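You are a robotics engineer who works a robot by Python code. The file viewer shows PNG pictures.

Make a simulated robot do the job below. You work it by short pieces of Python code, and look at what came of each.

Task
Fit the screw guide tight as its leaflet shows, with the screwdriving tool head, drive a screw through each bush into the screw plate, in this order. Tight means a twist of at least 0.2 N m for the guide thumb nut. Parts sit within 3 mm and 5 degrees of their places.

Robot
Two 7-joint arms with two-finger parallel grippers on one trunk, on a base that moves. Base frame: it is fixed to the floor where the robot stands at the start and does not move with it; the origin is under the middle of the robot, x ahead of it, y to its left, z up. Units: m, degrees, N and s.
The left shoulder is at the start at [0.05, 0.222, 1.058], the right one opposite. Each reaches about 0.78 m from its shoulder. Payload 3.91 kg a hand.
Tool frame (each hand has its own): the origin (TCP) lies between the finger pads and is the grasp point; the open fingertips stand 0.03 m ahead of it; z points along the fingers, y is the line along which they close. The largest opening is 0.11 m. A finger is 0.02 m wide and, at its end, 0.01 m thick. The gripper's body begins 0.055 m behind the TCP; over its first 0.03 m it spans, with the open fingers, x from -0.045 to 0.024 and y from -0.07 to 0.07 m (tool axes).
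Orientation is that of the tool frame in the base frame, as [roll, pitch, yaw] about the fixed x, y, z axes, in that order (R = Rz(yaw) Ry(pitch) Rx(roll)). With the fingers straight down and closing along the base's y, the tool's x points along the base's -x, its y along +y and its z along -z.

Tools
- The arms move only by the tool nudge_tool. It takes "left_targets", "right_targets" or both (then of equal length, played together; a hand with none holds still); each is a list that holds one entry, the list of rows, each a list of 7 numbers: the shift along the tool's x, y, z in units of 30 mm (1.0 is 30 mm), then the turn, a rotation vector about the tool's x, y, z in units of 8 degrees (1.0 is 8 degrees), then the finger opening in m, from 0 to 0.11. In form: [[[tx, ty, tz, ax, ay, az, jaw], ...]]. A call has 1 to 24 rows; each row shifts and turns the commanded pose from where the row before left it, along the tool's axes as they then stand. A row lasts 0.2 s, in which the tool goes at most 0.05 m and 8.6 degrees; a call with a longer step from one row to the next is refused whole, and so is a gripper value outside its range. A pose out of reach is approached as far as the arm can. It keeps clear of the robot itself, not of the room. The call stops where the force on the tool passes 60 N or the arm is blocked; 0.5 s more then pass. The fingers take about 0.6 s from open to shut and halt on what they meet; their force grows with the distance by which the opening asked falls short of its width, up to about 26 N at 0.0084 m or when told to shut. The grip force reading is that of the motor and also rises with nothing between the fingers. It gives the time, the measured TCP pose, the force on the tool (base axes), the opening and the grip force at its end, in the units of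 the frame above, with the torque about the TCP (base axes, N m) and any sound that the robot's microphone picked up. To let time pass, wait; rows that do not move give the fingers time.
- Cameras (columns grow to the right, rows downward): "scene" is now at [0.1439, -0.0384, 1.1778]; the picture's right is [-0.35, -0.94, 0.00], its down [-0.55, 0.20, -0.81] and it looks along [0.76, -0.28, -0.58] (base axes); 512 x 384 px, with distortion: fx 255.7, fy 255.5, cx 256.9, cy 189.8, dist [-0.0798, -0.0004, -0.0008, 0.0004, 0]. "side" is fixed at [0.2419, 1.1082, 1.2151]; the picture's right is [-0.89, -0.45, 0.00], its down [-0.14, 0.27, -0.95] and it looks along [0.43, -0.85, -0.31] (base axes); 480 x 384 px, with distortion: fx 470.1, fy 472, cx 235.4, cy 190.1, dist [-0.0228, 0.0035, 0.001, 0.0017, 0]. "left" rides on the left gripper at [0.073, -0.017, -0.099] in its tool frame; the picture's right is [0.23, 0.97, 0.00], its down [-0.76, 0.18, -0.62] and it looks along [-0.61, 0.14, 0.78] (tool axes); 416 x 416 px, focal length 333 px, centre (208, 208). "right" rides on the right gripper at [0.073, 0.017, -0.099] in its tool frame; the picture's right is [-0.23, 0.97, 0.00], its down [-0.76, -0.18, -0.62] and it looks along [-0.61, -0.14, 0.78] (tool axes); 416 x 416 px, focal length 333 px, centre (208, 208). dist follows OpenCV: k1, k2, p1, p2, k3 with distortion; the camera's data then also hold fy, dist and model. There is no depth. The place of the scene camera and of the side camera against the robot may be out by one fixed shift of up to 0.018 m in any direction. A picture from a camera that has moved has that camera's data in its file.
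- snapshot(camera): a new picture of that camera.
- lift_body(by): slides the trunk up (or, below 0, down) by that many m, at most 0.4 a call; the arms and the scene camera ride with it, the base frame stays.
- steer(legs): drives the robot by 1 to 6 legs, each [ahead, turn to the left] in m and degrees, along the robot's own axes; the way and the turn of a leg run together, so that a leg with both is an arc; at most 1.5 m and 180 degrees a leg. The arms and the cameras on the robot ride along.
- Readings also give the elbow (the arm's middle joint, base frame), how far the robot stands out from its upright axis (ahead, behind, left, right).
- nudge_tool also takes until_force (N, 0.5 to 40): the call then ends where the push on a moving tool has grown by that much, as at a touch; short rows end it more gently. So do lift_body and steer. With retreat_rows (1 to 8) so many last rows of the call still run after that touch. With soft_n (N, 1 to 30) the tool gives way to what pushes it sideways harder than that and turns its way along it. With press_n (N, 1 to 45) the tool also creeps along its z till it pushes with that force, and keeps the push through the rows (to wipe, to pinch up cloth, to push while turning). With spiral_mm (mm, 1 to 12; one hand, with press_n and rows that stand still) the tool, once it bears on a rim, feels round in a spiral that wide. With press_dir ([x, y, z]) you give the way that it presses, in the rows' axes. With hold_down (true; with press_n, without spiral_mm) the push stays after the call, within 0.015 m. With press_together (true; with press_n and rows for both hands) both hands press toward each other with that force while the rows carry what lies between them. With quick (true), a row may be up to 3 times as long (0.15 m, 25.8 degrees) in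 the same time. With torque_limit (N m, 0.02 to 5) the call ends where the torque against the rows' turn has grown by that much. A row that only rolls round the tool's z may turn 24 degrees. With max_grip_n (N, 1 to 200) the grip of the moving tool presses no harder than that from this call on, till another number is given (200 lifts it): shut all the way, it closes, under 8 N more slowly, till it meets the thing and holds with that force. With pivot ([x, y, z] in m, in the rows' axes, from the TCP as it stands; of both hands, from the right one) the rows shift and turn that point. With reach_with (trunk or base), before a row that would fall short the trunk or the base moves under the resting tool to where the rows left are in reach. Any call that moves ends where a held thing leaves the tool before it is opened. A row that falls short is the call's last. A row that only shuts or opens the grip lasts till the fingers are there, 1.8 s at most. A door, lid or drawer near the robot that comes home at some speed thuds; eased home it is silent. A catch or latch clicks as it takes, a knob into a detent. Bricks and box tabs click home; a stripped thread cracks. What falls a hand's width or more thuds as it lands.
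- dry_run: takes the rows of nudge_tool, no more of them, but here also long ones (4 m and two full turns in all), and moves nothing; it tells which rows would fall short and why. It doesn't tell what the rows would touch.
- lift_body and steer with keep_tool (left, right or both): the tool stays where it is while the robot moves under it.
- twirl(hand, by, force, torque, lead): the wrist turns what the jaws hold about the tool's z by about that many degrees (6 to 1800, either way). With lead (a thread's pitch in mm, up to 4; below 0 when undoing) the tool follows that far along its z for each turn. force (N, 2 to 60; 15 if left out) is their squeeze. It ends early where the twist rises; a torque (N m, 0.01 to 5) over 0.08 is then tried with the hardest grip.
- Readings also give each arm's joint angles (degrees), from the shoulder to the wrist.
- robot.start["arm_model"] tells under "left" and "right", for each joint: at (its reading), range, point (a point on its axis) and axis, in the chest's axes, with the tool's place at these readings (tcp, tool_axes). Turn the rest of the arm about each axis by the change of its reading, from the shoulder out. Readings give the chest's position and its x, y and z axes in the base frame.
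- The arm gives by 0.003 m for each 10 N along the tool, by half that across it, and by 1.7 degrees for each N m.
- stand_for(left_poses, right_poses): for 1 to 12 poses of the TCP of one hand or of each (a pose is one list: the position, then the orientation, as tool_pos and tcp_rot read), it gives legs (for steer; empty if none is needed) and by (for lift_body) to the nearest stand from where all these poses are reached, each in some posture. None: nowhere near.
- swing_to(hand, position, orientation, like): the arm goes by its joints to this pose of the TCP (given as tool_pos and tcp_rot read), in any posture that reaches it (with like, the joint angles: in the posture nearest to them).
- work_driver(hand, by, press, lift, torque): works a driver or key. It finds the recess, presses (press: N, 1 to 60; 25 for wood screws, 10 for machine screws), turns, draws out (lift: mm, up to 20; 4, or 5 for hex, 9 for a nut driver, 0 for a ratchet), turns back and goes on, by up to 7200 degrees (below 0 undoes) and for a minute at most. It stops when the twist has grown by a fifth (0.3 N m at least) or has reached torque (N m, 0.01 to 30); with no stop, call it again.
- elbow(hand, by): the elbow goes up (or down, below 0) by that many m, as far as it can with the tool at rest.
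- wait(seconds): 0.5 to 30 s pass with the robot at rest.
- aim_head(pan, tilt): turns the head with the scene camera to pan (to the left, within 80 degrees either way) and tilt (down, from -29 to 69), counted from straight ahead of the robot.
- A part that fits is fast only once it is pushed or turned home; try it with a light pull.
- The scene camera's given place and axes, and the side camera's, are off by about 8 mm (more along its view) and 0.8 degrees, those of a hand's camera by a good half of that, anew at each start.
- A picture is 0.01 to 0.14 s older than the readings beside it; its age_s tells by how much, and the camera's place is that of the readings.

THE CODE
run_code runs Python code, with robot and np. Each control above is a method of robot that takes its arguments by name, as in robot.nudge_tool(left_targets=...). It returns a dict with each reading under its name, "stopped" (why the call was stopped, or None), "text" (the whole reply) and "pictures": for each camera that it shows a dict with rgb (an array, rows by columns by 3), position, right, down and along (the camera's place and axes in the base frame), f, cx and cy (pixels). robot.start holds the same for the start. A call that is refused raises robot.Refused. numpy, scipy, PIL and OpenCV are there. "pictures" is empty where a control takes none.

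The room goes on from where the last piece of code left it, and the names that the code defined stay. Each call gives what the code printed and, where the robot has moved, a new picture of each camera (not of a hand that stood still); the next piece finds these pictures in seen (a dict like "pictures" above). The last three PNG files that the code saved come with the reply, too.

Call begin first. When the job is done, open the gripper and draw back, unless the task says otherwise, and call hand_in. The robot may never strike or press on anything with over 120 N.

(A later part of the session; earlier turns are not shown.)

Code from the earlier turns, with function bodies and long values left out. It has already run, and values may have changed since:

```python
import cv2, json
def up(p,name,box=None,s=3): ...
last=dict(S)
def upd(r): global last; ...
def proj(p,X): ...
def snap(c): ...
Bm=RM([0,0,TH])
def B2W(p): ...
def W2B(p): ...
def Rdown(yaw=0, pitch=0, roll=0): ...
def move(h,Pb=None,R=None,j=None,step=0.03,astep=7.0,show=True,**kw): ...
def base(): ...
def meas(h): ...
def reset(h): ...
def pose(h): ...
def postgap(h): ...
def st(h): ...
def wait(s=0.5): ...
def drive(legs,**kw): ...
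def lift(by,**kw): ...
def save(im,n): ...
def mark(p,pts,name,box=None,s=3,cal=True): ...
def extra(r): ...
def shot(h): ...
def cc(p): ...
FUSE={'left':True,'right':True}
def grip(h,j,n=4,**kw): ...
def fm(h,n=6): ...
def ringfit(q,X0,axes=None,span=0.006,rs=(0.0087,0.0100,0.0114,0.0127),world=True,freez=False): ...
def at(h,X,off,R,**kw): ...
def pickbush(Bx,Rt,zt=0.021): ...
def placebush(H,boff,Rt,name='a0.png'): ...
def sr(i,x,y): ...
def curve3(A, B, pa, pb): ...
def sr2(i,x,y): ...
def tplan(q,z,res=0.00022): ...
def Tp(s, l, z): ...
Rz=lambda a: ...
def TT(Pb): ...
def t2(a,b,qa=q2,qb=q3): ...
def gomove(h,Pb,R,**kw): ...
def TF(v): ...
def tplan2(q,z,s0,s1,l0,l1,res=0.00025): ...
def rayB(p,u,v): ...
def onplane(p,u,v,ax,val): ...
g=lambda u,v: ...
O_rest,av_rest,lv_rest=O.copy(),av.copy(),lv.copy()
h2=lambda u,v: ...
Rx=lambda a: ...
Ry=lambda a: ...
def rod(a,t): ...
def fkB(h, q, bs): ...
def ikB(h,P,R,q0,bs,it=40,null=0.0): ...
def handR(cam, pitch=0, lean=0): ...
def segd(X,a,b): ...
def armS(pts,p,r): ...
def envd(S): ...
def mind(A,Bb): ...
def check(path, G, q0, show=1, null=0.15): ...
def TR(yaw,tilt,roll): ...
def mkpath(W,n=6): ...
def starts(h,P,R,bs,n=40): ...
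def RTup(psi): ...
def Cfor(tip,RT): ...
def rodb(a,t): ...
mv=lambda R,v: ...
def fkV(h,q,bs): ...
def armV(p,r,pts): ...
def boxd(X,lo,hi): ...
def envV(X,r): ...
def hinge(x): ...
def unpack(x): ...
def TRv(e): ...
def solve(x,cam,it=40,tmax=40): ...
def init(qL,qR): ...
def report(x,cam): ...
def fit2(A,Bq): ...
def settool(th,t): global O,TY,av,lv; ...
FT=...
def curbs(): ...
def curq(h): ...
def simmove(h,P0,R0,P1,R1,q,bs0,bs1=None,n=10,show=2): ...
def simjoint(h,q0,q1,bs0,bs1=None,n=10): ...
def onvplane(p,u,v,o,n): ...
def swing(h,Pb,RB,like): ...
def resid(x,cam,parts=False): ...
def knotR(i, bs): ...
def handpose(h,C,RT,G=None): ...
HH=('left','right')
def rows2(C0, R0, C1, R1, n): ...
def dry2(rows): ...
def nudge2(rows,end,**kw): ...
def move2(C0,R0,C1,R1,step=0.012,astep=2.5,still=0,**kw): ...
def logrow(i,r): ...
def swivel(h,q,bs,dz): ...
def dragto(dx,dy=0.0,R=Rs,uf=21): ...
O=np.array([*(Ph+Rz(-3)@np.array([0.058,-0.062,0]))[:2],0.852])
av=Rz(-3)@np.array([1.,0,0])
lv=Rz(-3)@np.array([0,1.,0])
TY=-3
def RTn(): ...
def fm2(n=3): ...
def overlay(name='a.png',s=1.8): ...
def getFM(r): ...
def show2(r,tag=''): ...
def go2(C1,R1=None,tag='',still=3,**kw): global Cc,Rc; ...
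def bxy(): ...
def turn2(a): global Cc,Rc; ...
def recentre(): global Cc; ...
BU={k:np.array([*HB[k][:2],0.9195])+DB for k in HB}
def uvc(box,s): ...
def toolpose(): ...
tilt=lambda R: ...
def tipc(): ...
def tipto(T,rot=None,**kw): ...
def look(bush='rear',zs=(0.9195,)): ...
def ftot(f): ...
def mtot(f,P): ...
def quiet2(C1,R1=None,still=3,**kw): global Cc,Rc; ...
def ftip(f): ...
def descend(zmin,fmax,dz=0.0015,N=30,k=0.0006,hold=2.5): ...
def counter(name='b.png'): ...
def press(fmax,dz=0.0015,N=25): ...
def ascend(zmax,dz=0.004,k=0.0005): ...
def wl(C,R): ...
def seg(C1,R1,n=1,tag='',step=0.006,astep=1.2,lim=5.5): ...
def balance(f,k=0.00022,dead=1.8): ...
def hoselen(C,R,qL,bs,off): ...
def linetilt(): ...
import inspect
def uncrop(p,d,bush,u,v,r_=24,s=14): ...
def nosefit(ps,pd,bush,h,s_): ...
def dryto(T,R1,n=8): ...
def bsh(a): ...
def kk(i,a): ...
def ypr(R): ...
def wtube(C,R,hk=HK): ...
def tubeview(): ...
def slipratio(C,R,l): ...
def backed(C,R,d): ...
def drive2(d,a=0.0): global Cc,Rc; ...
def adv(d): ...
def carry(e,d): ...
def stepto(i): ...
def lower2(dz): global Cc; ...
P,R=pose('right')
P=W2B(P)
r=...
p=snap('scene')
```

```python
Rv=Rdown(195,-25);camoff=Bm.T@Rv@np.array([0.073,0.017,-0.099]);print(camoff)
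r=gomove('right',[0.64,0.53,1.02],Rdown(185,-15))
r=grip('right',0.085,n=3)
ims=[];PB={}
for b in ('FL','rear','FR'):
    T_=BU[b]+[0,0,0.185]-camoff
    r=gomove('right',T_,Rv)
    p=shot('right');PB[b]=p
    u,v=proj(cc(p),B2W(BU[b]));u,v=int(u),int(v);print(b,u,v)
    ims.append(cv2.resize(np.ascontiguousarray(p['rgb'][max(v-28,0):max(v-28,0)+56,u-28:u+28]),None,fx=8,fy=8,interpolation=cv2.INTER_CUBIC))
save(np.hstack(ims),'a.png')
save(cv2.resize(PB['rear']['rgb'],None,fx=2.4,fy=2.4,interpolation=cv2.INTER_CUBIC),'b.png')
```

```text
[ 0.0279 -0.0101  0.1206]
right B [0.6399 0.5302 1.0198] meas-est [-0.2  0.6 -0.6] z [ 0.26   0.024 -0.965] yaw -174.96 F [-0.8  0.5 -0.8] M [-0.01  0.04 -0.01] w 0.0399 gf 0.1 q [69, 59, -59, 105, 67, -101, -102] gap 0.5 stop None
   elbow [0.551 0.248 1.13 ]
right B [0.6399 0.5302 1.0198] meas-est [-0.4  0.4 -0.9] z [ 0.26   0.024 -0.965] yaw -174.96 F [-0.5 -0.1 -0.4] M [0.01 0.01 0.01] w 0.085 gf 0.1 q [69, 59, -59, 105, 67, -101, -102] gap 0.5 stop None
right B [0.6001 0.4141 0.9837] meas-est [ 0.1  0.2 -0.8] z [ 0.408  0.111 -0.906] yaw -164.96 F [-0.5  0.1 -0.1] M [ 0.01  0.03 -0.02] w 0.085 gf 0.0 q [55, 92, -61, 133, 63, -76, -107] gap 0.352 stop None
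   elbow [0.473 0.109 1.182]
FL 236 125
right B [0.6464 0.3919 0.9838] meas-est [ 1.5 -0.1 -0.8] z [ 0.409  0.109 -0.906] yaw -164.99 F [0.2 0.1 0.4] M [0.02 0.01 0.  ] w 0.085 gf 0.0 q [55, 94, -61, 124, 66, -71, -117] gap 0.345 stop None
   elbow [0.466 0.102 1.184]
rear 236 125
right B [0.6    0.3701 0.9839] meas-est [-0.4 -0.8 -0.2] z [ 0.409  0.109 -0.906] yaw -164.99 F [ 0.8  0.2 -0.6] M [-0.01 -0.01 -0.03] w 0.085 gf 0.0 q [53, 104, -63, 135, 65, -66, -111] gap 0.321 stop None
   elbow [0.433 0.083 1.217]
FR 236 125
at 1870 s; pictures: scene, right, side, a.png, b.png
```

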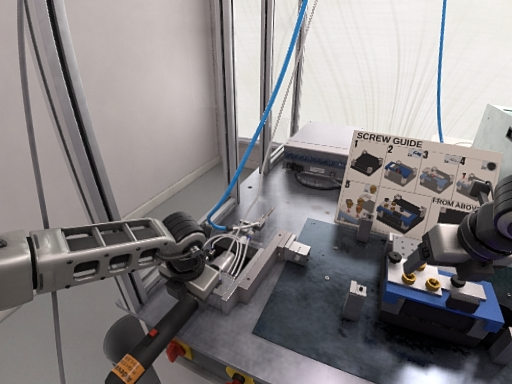

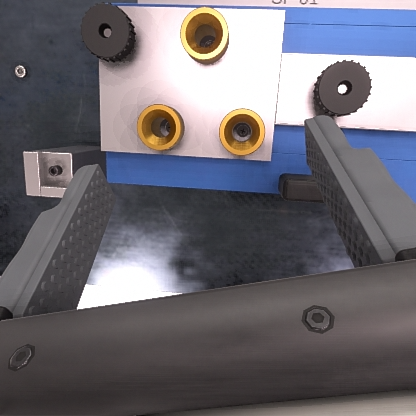

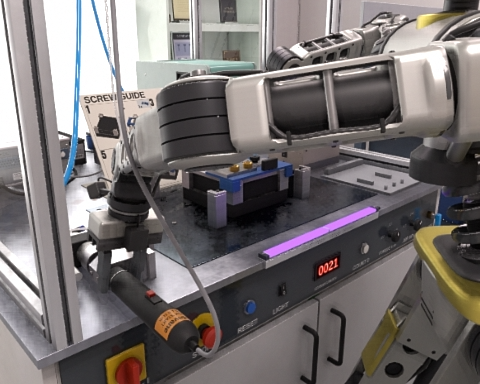

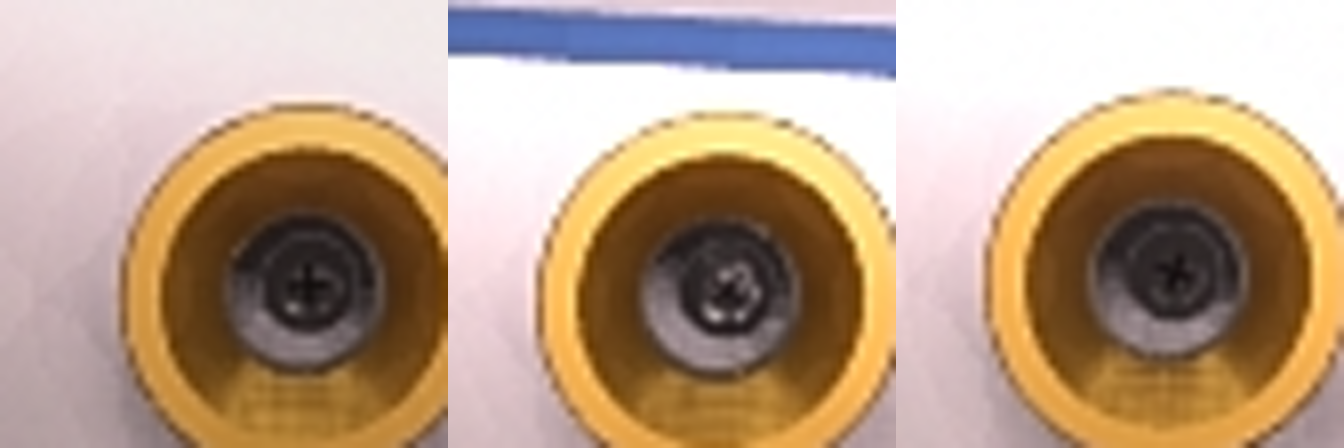

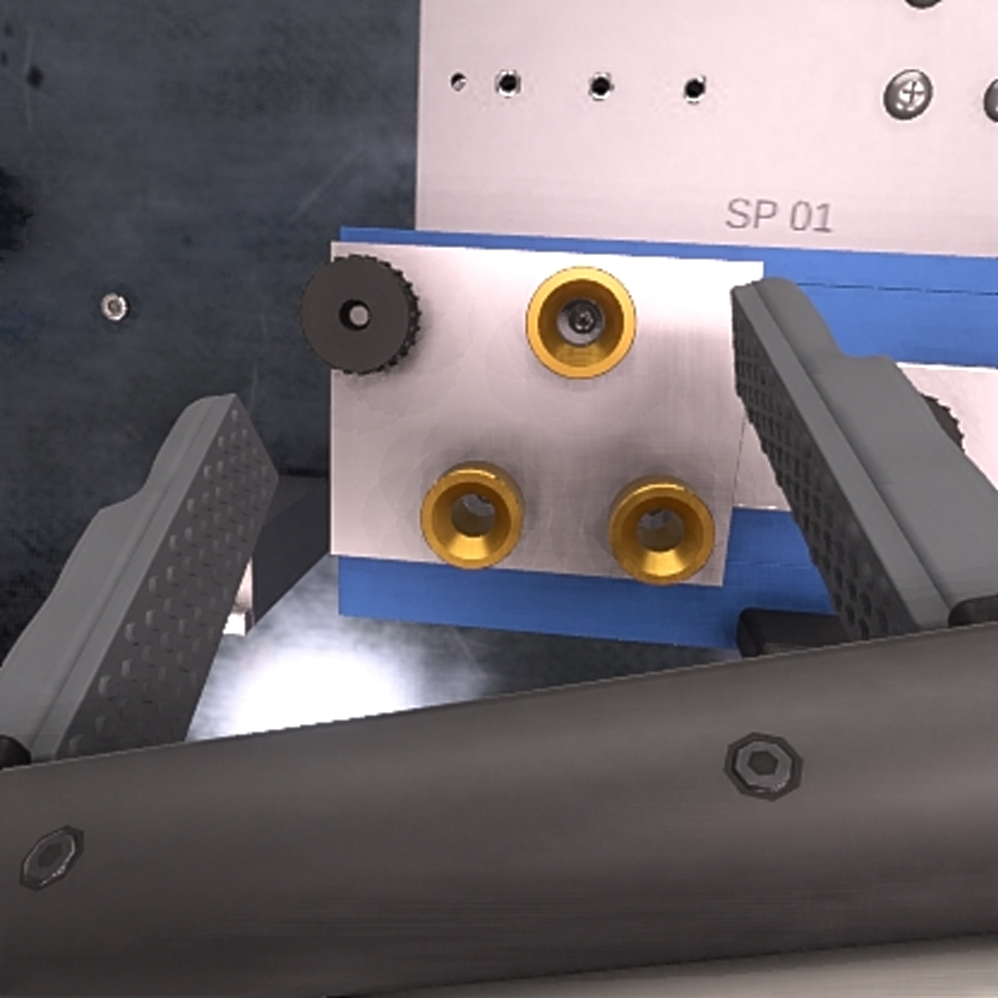

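```python
r=gomove('right',[0.54,0.33,1.12],Rdown(195,-25))
r=grip('right',0.05,n=2)
print(O,av,lv,TY,O_rest,av_rest)
dO=np.array([0.548,0.7065,0])-np.array([O[0],O[1],0]);settool(-4.0-TY,(dO@av*1000,dO@lv*1000))
P,R=pose('left');P=W2B(P);zt=W2B(R[:,2])
r=gomove('left',P+[-0.002,-0.001,0.003],R)
r=gomove('left',P-zt*0.075+[-0.008,0,0],R,until_force=6);print(r['stopped'])
pl=shot('left');mark(pl,[Tp(*v) for v in FT.values()],'a.png',s=2.4)
```

```text
right B [0.5401 0.33   1.1199] meas-est [ 0.7  0.  -0.4] z [ 0.409  0.109 -0.906] yaw -165.01 F [0.9 0.4 1.3] M [ 0.01 -0.02  0.01] w 0.085 gf 0.1 q [68, 119, -41, 141, 98, -85, -123] gap 0.287 stop None
   elbow [0.357 0.047 1.235]
right B [0.5401 0.33   1.1199] meas-est [ 0.6 -0.1 -0.4] z [ 0.409  0.109 -0.906] yaw -165.01 F [ 0.   1.1 -0.2] M [ 0.04 -0.03  0.02] w 0.0501 gf 0.0 q [68, 119, -41, 141, 98, -85, -124] gap 0.287 stop None
[0.5597 0.7067 0.852 ] [ 0.9986 -0.0523  0.    ] [0.0523 0.9986 0.    ] -3.0000000000000004 [0.7477 0.7173 0.852 ] [ 0.9834 -0.1812  0.    ]
O [0.548  0.7065 0.852 ] yaw -3.999999999999999
left B [0.4646 0.7972 0.848 ] meas-est [-0.6  0.4  0. ] z [ 0.128  0.145 -0.981] yaw 176.79 F [-0.1  0.1  0.1] M [-0.    0.01  0.  ] w 0.0469 gf 0.1 q [83, 3, -108, 65, -99, 66, 20] gap 0.109 stop None
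   elbow [0.175 0.846 1.13 ]
left B [0.4496 0.7871 0.9184] meas-est [-0.   0.2 -0.4] z [ 0.128  0.144 -0.981] yaw 176.83 F [-0.   0.4  0.8] M [ 0.    0.   -0.04] w 0.0469 gf 0.2 q [91, 7, -104, 77, -96, 73, 25] gap 0.115 stop None
   elbow [0.164 0.863 1.172]
None
at 1877 s; pictures: scene, right, left, side, a.png
```

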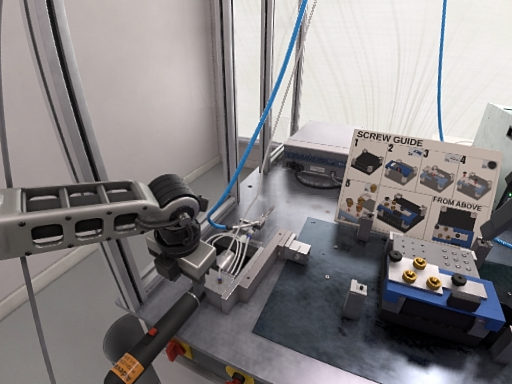

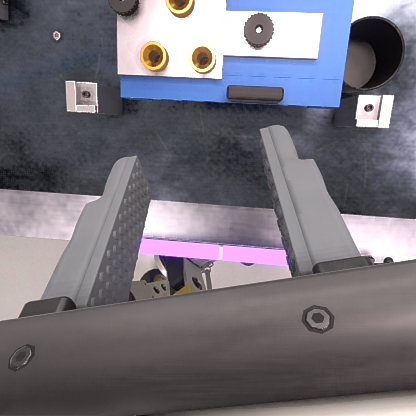

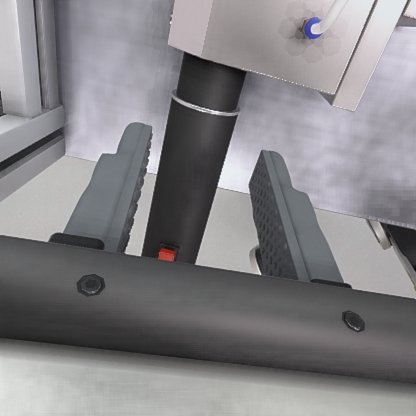

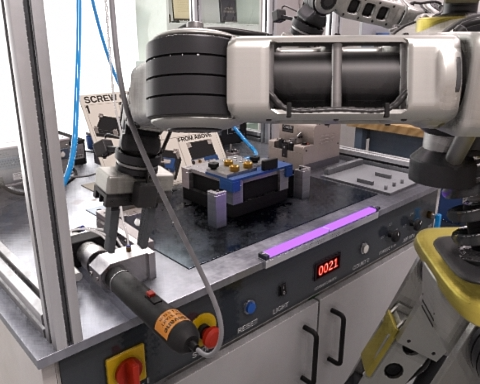

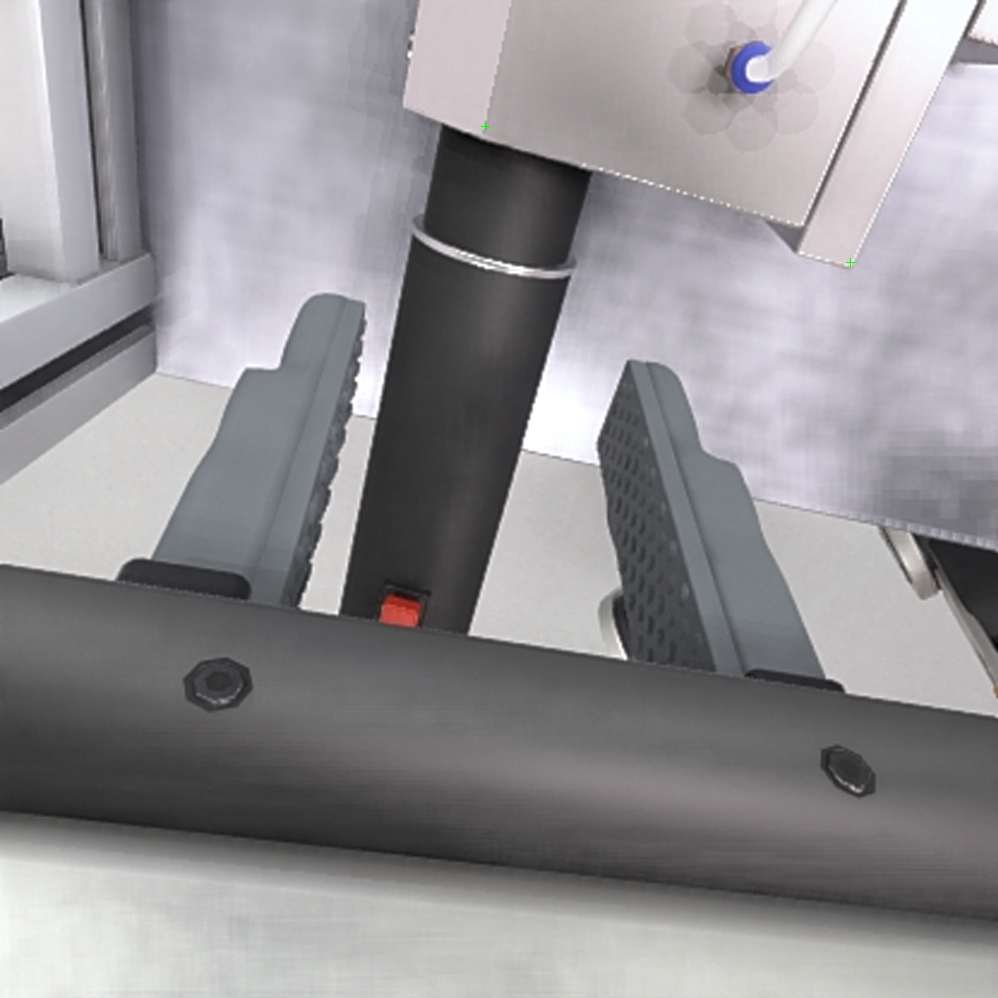

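```python
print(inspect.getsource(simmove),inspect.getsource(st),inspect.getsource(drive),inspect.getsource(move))
Rg=Rdown(TY+180,-32);Pg=Tp(-55,62,0.839);zg=W2B(Rg[:,2]);print(Pg,zg)
Prest=np.array([O_rest[0],O_rest[1],0.839])+av_rest*-0.055+lv_rest*0.062;print(Prest)
```

```text
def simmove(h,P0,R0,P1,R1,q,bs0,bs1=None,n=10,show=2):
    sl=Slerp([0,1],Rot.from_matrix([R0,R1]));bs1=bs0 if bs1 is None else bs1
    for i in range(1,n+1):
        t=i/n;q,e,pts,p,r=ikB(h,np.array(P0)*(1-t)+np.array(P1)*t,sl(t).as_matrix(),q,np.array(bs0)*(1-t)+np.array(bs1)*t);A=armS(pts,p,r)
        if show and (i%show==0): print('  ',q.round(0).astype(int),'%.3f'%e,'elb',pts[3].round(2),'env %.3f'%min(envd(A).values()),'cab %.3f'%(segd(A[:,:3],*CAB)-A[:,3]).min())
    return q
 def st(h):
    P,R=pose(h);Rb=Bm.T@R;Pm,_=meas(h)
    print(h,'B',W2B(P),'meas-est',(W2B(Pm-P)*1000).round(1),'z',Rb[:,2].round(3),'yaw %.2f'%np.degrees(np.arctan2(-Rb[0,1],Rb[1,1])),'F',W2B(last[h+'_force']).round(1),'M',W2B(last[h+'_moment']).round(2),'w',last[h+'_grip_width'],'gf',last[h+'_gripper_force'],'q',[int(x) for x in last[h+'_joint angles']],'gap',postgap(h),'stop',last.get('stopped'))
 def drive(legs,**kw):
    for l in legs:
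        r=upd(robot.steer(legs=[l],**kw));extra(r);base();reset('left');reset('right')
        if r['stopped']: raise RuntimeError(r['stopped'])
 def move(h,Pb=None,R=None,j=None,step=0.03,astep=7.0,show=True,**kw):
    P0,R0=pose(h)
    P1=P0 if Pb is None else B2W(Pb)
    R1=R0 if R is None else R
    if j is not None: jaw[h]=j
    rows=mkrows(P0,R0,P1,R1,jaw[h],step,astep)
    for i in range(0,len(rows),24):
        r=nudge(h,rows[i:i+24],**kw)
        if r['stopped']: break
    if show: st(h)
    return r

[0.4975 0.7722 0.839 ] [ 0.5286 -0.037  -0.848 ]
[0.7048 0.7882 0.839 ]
at 1877 s; pictures: none, as the robot has not moved
```

```python
b0=curbs();P0,R0_=pose('left');P0=W2B(P0);R0_=Bm.T@R0_;RgB=Bm.T@Rg
Pend=np.array([0.698,0.783,0.839]);RendB=Bm.T@Rdown(173,-32)
def along(t): return Pg*(1-t)+Pend*t, Bm.T@Rdown(176-3*t,-32)
for cz in (1.18,1.13):
    print('chest',cz);bA=(b0[0],b0[1],43,cz);bB=(b0[0],b0[1],30,cz);bC=(b0[0],b0[1],16.6,cz)
    q=simmove('left',P0,R0_,Pg-zg*0.09,RgB,curq('left'),b0,bA,show=5)
    q=simmove('left',Pg-zg*0.09,RgB,Pg,RgB,q,bA,show=10)
    q=simmove('left',*along(0),*along(0.41),q,bA,show=5)
    q=simmove('left',*along(0.41),*along(0.41),q,bA,bB,show=10)
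    q=simmove('left',*along(0.41),*along(0.71),q,bB,show=10)
    q=simmove('left',*along(0.71),*along(0.71),q,bB,bC,show=10)
    q=simmove('left',*along(0.71),*along(1),q,bC,show=10)
```

```text
chest 1.18
   [  89   16 -104   88 -105   61   31] 0.000 elb [0.13 0.89 1.17] env 0.038 cab -0.027
   [  85   23 -103   95 -115   48   36] 0.000 elb [0.1  0.91 1.15] env 0.037 cab -0.023
   [  76   11 -105   75 -115   40   30] 0.000 elb [0.14 0.87 1.1 ] env 0.041 cab -0.033
   [  75    3 -103   60 -106   40   18] 0.000 elb [0.17 0.84 1.1 ] env 0.038 cab -0.046
   [ 72  -7 -99  39 -97  41   1] 0.000 elb [0.2  0.79 1.09] env 0.035 cab -0.046
   [  76   16 -104   64 -108   38   24] 0.000 elb [0.22 0.86 1.11] env 0.031 cab -0.033
   [ 73   0 -96  32 -93  40  -3] 0.000 elb [0.27 0.79 1.09] env 0.031 cab -0.034
   [  76   27 -103   62 -105   37   22] 0.000 elb [0.28 0.86 1.11] env 0.011 cab -0.012
   [ 73  10 -94  28 -88  40  -7] 0.000 elb [0.32 0.79 1.09] env 0.027 cab -0.051
chest 1.13
   [  91   16 -102   89 -102   63   30] 0.000 elb [0.13 0.89 1.15] env 0.038 cab -0.027
   [  90   24 -100   98 -109   53   35] 0.000 elb [0.1  0.91 1.13] env 0.037 cab -0.023
   [  81   14 -103   80 -112   45   30] 0.000 elb [0.14 0.88 1.08] env 0.041 cab -0.033
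   [  80    6 -101   66 -105   45   20] 0.000 elb [0.17 0.85 1.07] env 0.038 cab -0.045
   [ 78  -4 -97  48 -98  45   6] 0.000 elb [0.2  0.81 1.07] env 0.035 cab -0.046
   [  81   19 -101   70 -107   44   25] 0.000 elb [0.22 0.88 1.08] env 0.027 cab -0.030
   [ 78   4 -96  43 -95  45   4] 0.000 elb [0.26 0.82 1.07] env 0.031 cab -0.031
   [  81   30 -101   68 -104   43   23] 0.000 elb [0.28 0.88 1.08] env 0.004 cab -0.007
   [ 78  15 -95  40 -92  44   2] 0.000 elb [0.32 0.82 1.07] env 0.027 cab -0.037
at 1877 s; pictures: none, as the robot has not moved
```

```python
r=gomove('left',Pg-zg*0.095,Rg)
r=lift(-0.045,keep_tool='left');st('left')
r=upd(robot.elbow(hand='left',by=0.06));extra(r);reset('left');st('left');print(W2B(last['left_elbow']))
r=gomove('left',Pg-zg*0.085,Rg)
r=grip('left',0.11,n=4)
pl=shot('left')
tips=[Pg+zg*0.03+W2B(Rg[:,1])*k for k in (-0.055,0.055)]
mark(pl,[Tp(*v) for v in FT.values()]+[Tp(-64.3,113,0.832)],'a.png',s=2.4)
p=snap('scene');up(p,'b.png',(60,120,340,380),4)
```

```text
left B [0.4474 0.7757 0.9195] meas-est [ 0.5  0.1 -0.1] z [ 0.529 -0.037 -0.848] yaw 176.04 F [ 1.   0.5 -0.9] M [ 0.02  0.03 -0.01] w 0.0469 gf 0.0 q [86, 23, -102, 96, -113, 48, 36] gap 0.122 stop None
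   elbow [0.1   0.91  1.152]
base B [0.0764 0.4478] heading 43.08 chest 1.1316 stands [0.535, 0.293, 0.386, 0.56]
left B [0.4476 0.7762 0.9196] meas-est [0. 0. 0.] z [ 0.527 -0.038 -0.849] yaw 176.17 F [ 0.8 -0.   0.3] M [ 0.01 -0.01  0.  ] w 0.0469 gf 0.1 q [91, 24, -100, 98, -108, 52, 35] gap 0.122 stop None
left B [0.4482 0.7755 0.9192] meas-est [0. 0. 0.] z [ 0.527 -0.038 -0.849] yaw 176.17 F [ 0.1  0.  -0.2] M [ 0.03 -0.02 -0.02] w 0.0469 gf 0.2 q [103, 20, -116, 98, -101, 40, 39] gap 0.122 stop None
[0.1059 0.9022 1.1878]
left B [0.4519 0.7755 0.9102] meas-est [-0.6  0.2 -0.9] z [ 0.531 -0.038 -0.847] yaw 175.82 F [-0.   0.3  0. ] M [-0.04 -0.03  0.  ] w 0.0469 gf 0.1 q [101, 19, -116, 97, -102, 39, 39] gap 0.121 stop None
   elbow [0.111 0.899 1.182]
left B [0.4519 0.7755 0.9102] meas-est [-0.8  0.4 -1. ] z [ 0.531 -0.038 -0.847] yaw 175.82 F [-0.2  0.2 -0.3] M [ 0.   -0.03 -0.01] w 0.1097 gf 0.2 q [101, 19, -116, 97, -102, 39, 39] gap 0.121 stop None
at 1883 s; pictures: scene, right, left, side, a.png, b.png
```

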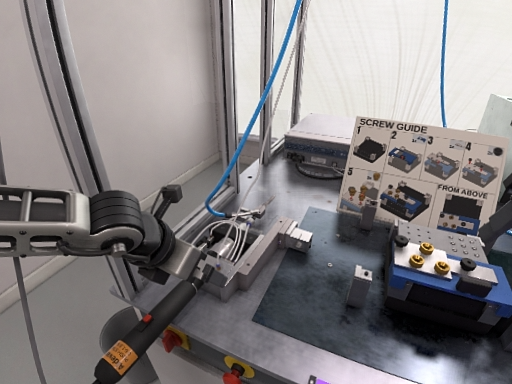

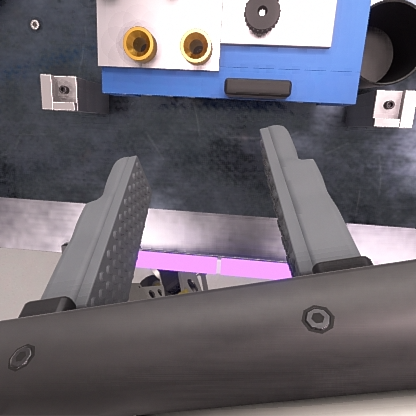

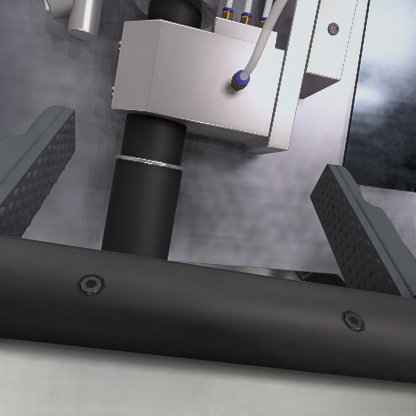

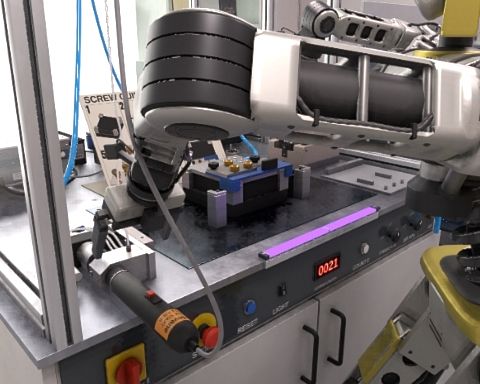

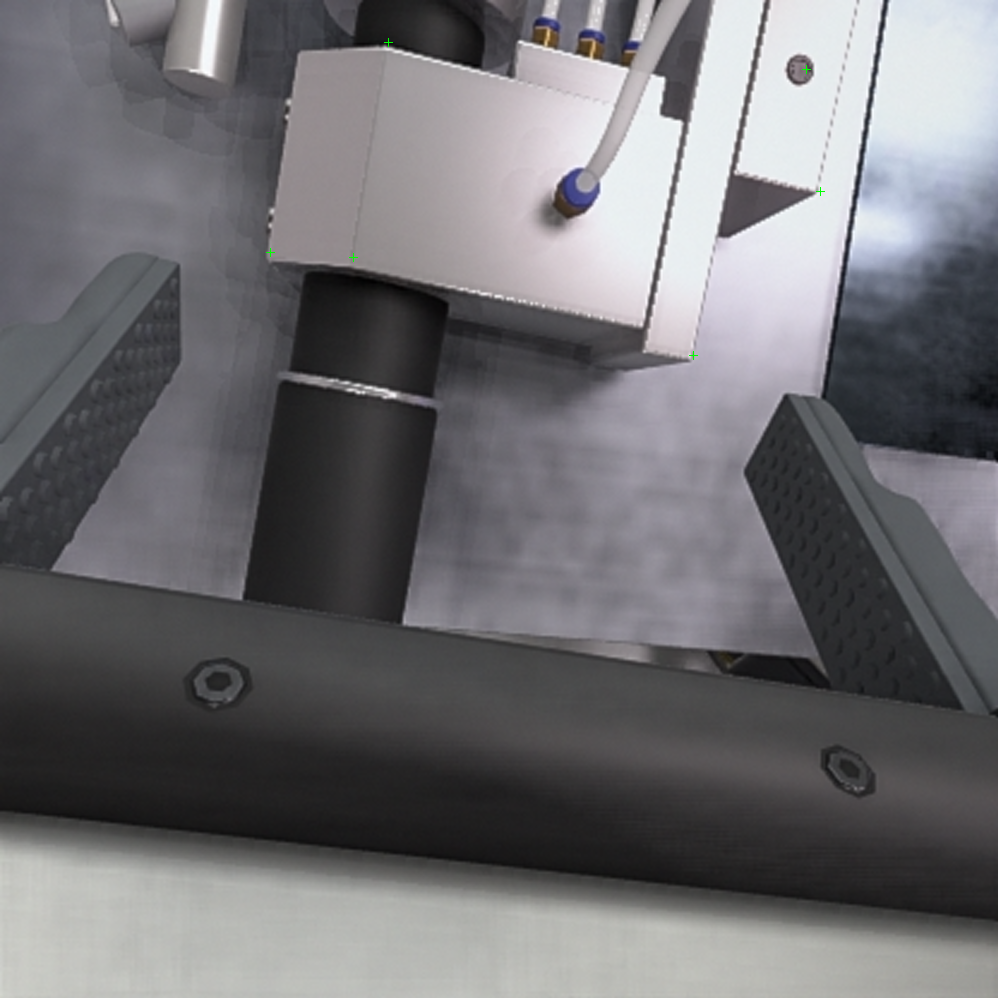

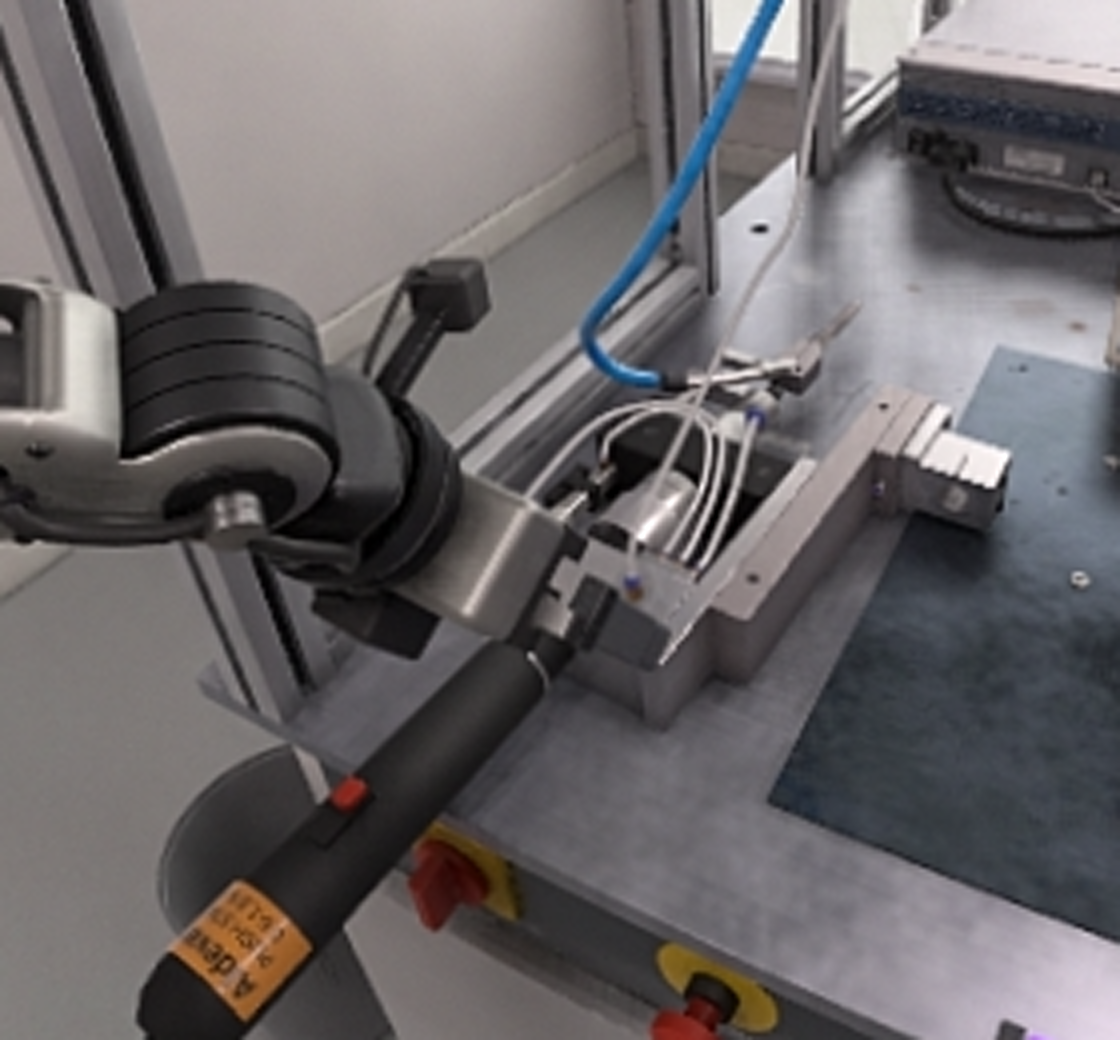

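```python
r=gomove('left',Pg-zg*0.03,Rg,until_force=5);print(r['stopped'])
if not r['stopped']:
    r=gomove('left',Pg,Rg,until_force=5);print(r['stopped'])
if not r['stopped']:
    r=grip('left',0.0,n=6);print(fm('left') if 'fm' in globals() else '')
pl=shot('left');mark(pl,[Tp(*v) for v in FT.values()],'a.png',s=2.0)
```

```text
left B [0.4814 0.773  0.8652] meas-est [-0.3 -0.6  1.6] z [ 0.529 -0.037 -0.848] yaw 176.04 F [-0.1  0.5  0.2] M [0.01 0.01 0.01] w 0.1097 gf 0.0 q [94, 13, -116, 86, -103, 36, 37] gap 0.112 stop None
   elbow [0.142 0.883 1.149]
None
left B [0.4975 0.7723 0.8389] meas-est [ 0.1  0.3 -0.1] z [ 0.529 -0.037 -0.848] yaw 176.03 F [ 1.  -0.1  0.7] M [-0.01 -0.04 -0.04] w 0.1097 gf 0.1 q [91, 9, -118, 79, -103, 34, 35] gap 0.108 stop None
   elbow [0.158 0.872 1.128]
None
left B [0.4975 0.7723 0.8389] meas-est [0.2 0.3 0.1] z [ 0.529 -0.037 -0.848] yaw 176.03 F [-0.4  1.   0.2] M [-0.15  0.03 -0.2 ] w 0.1019 gf 26.0 q [91, 9, -118, 79, -103, 34, 35] gap 0.108 stop None
(array([0.1 , 0.78, 0.01]), array([-0.007, -0.049, -0.033]))
at 1892 s; pictures: scene, left, side, a.png
```

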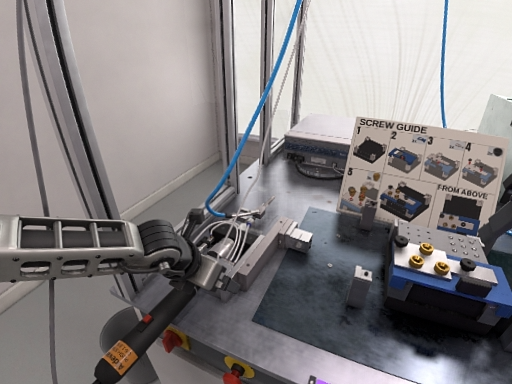

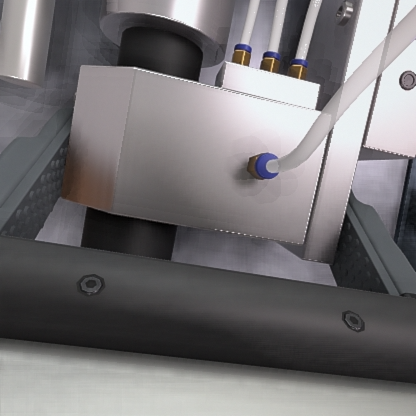

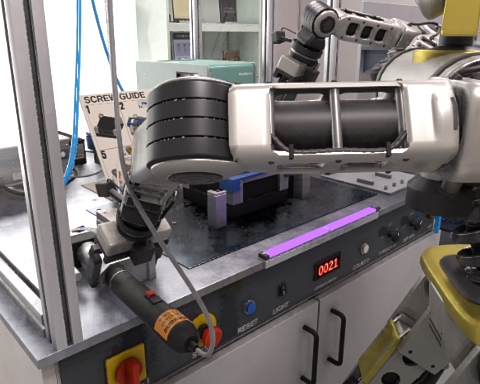

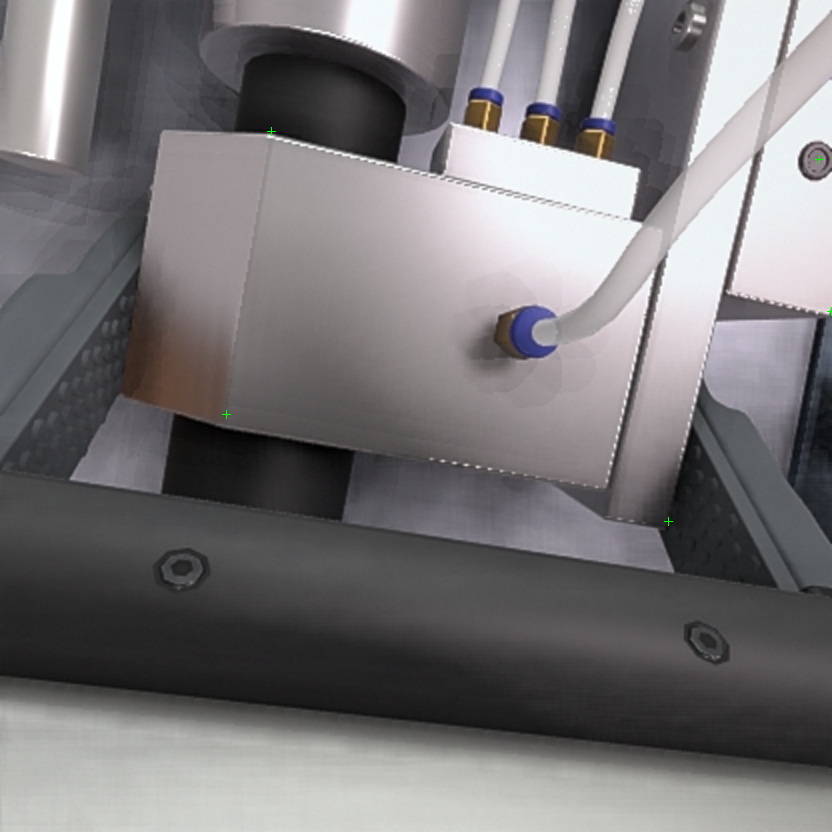

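```python
def push(t):
    P_,R_=along(t);r=gomove('left',P_,Bm@R_,until_force=21,step=0.005);print('  meas',W2B(meas('left')[0]).round(4),fm('left'),r['stopped']);return r
for t in (0.2,0.41):
    r=push(t)
    if r['stopped']: break
pl=shot('left');save(cv2.resize(pl['rgb'],None,fx=2,fy=2,interpolation=cv2.INTER_CUBIC),'a.png')
p=snap('scene');up(p,'b.png',(100,100,380,360),4)
```

```text
> stopped in row 5 (left hand): the force on the tool changed by as much as was asked; the commanded pose now lies on the row's line, as far along as the tool got
left B [0.5148 0.7732 0.839 ] meas-est [ 0.  -0.8 -0.4] z [ 0.529 -0.037 -0.848] yaw 176.03 F [ 7.9  1.9 -0.3] M [ 0.02 -0.17 -0.24] w 0.1019 gf 26.3 q [90, 7, -117, 74, -99, 34, 29] gap 0.102 stop stopped in row 5 (left hand): the force on the tool changed by as much as was asked; the commanded pose now lies on the row's line, as far along as the tool got
   elbow [0.164 0.861 1.12 ]
  meas [0.5148 0.7724 0.8386] (array([6.25, 1.17, 0.09]), array([-0.076,  0.101, -0.237])) stopped in row 5 (left hand): the force on the tool changed by as much as was asked; the commanded pose now lies on the row's line, as far along as the tool got
at 1896 s; pictures: scene, left, side, a.png, b.png
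```

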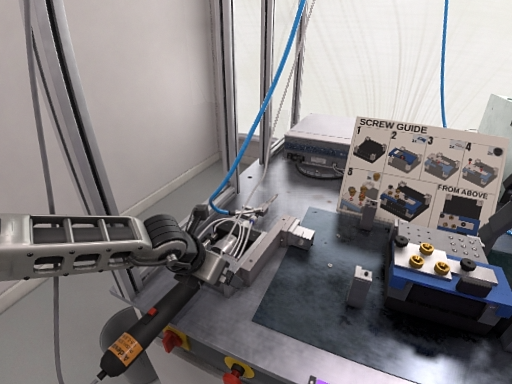

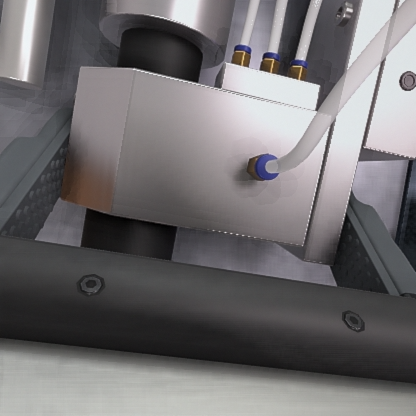

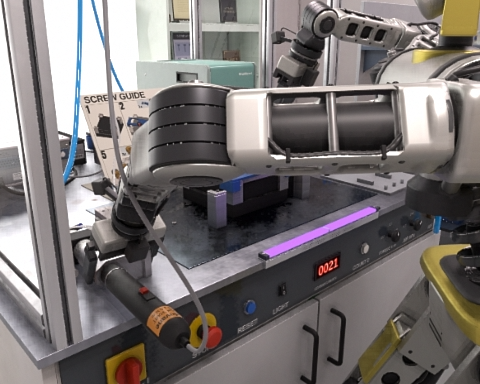

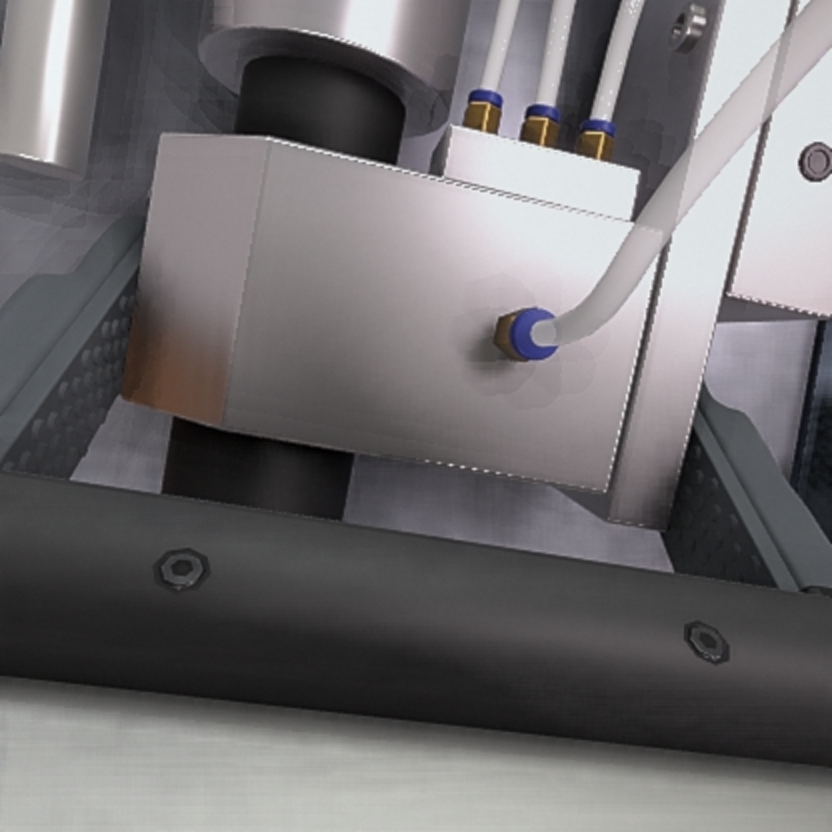

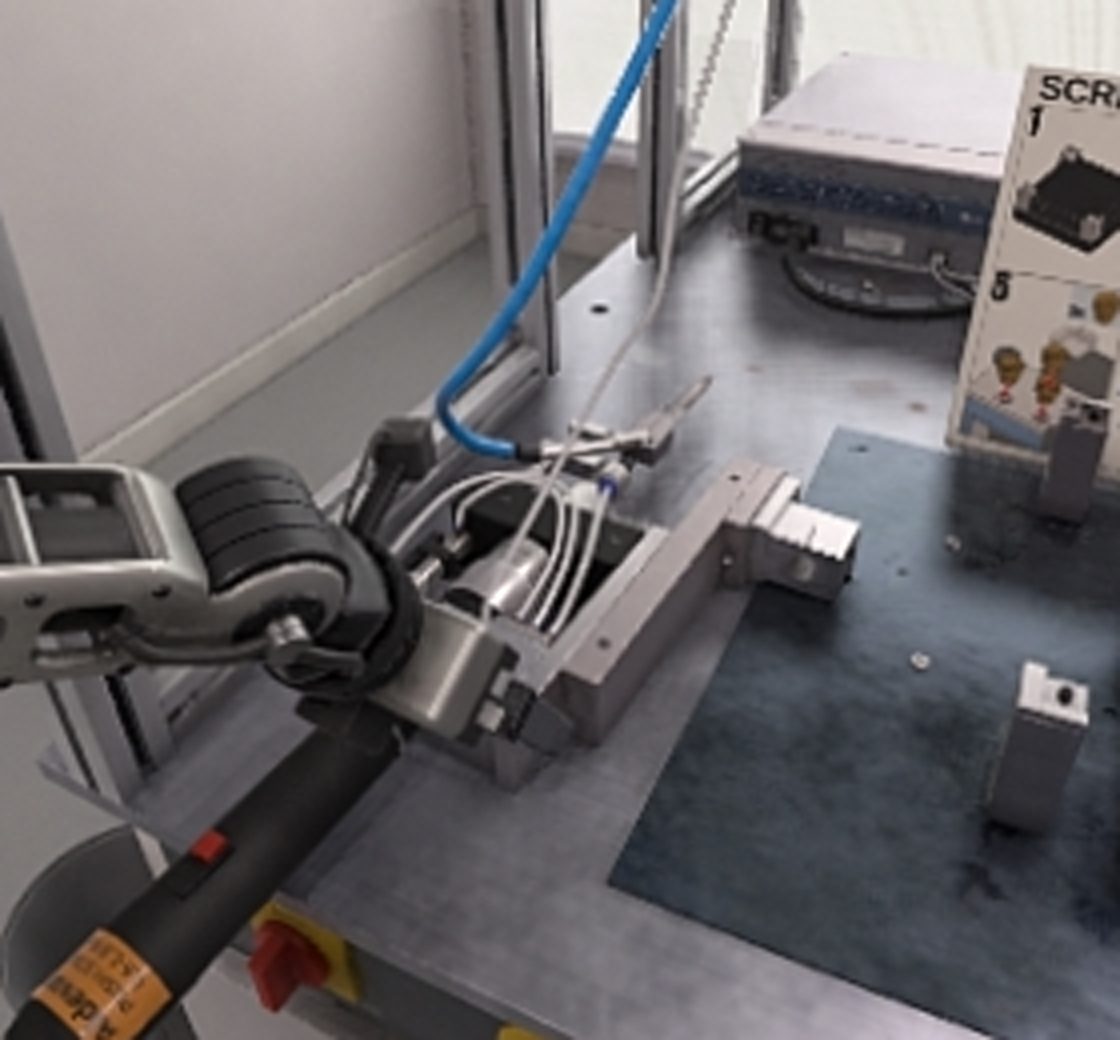

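```python
for i in range(6):
    P_,R_=pose('left');t=(W2B(P_)[0]+0.005-Pg[0])/(Pend[0]-Pg[0]);Pn,Rn=along(t)
    r=move('left',Pn,Bm@Rn,step=0.0025,show=False,until_force=24)
    print(W2B(pose('left')[0]).round(4),W2B(meas('left')[0]).round(4),W2B(last['left_force']).round(1),W2B(last['left_moment']).round(2),r['stopped'])
    if r['stopped']: break
```

```text
(reset)
[0.5118 0.7728 0.8382] [0.5118 0.7728 0.8382] [-6.5  1.8  1.3] [-0.25  0.1  -0.38] None
[0.5174 0.773  0.8387] [0.5181 0.7728 0.8384] [-7.5  0.4 -0.8] [0.4  0.02 0.03] None
[0.5219 0.7737 0.839 ] [0.5208 0.774  0.839 ] [-4.5  0.2 -1.3] [-0.45  0.15 -0.65] None
[0.5268 0.7738 0.8391] [0.5266 0.774  0.8394] [-5.7 -0.1 -0.3] [ 0.45 -0.    0.12] None
[0.5322 0.774  0.8388] [0.5335 0.774  0.8382] [-7.6 -1.2 -0.3] [ 0.14  0.29 -0.21] None
[0.5372 0.7744 0.8389] [0.5375 0.7751 0.8386] [-7.9 -1.5  1.2] [ 0.07  0.21 -0.11] None
at 1902 s; pictures: scene, left, side
```

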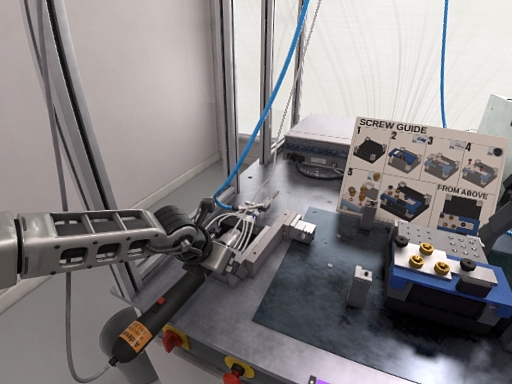

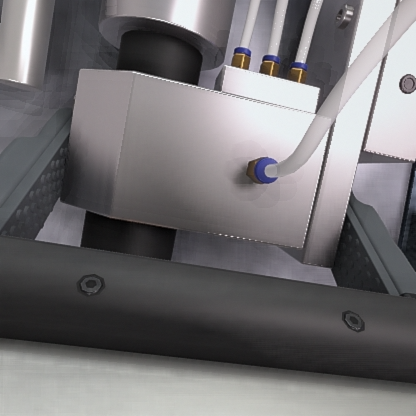

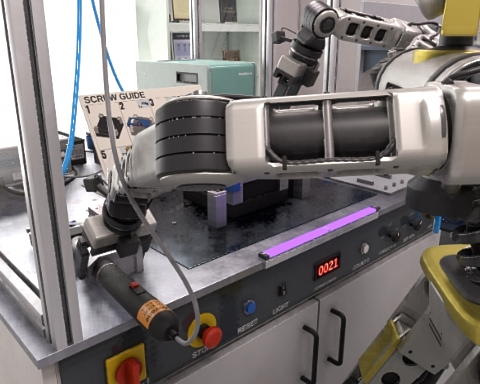

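```python
def pushto(tend,d=0.01):
    ns=0
    for i in range(20):
        x=W2B(pose('left')[0])[0];t0=(x-Pg[0])/(Pend[0]-Pg[0])
        if t0>=tend-0.008: break
        t=min(tend,t0+d/(Pend[0]-Pg[0]));Pn,Rn=along(t)
        r=move('left',Pn,Bm@Rn,step=0.0025,show=False,until_force=24);F=W2B(last['left_force'])
        print(W2B(meas('left')[0]).round(4),F.round(1),W2B(last['left_moment']).round(2),'j4 %.0f gap'%curq('left')[3],postgap('left'),r['stopped'])
        if r['stopped']: ns+=1
        if ns>=2 or np.linalg.norm(F)>15: raise Exception('check')
pushto(0.41)
st('left');print(W2B(last['left_elbow']),curbs())
drive([[0,-9]],keep_tool='left');st('left');print(W2B(last['left_elbow']),fm('left'))
pl=shot('left');save(cv2.resize(pl['rgb'],None,fx=2,fy=2,interpolation=cv2.INTER_CUBIC),'a.png')
```

```text
[0.5473 0.775  0.8382] [-7.9 -0.9 -0.2] [ 0.09  0.22 -0.28] j4 62 gap 0.1 None
[0.5565 0.7754 0.8384] [-8.8  0.  -0.9] [-0.13  0.07 -0.25] j4 58 gap 0.099 None
[0.5679 0.7771 0.8381] [-7.3  0.  -2.2] [ 0.39 -0.08  0.28] j4 53 gap 0.099 None
[0.5781 0.7783 0.8393] [-7.4  0.3 -0.8] [ 0.02  0.12 -0.05] j4 48 gap 0.1 None
[0.5816 0.7787 0.8392] [-7.   1.2 -1.6] [-0.11  0.14 -0.25] j4 47 gap 0.1 None
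left B [0.5799 0.7768 0.839 ] meas-est [1.7 1.8 0.2] z [ 0.528 -0.048 -0.848] yaw 174.78 F [-7.   1.2 -1.6] M [-0.11  0.14 -0.25] w 0.1022 gf 25.6 q [82, -5, -108, 46, -86, 39, 6] gap 0.1 stop None
[0.2072 0.8102 1.0838] (np.float64(0.07499855438490291), np.float64(0.4497651685492938), 43.28, np.float64(1.1319999999999997))
base B [0.0757 0.4541] heading 34.08 chest 1.1325 stands [0.662, 0.293, 0.322, 0.561]
left B [0.5852 0.7756 0.8389] meas-est [0. 0. 0.] z [ 0.536 -0.057 -0.842] yaw 173.83 F [ 6.9 -3.6 -4.2] M [-0.09  0.12 -0.48] w 0.1022 gf 25.8 q [86, 8, -113, 62, -93, 36, 19] gap 0.085 stop None
[0.2235 0.8512 1.1057] (array([ 0.82,  0.97, -0.12]), array([-0.043,  0.03 , -0.067]))
at 1914 s; pictures: scene, right, left, side, a.png
```

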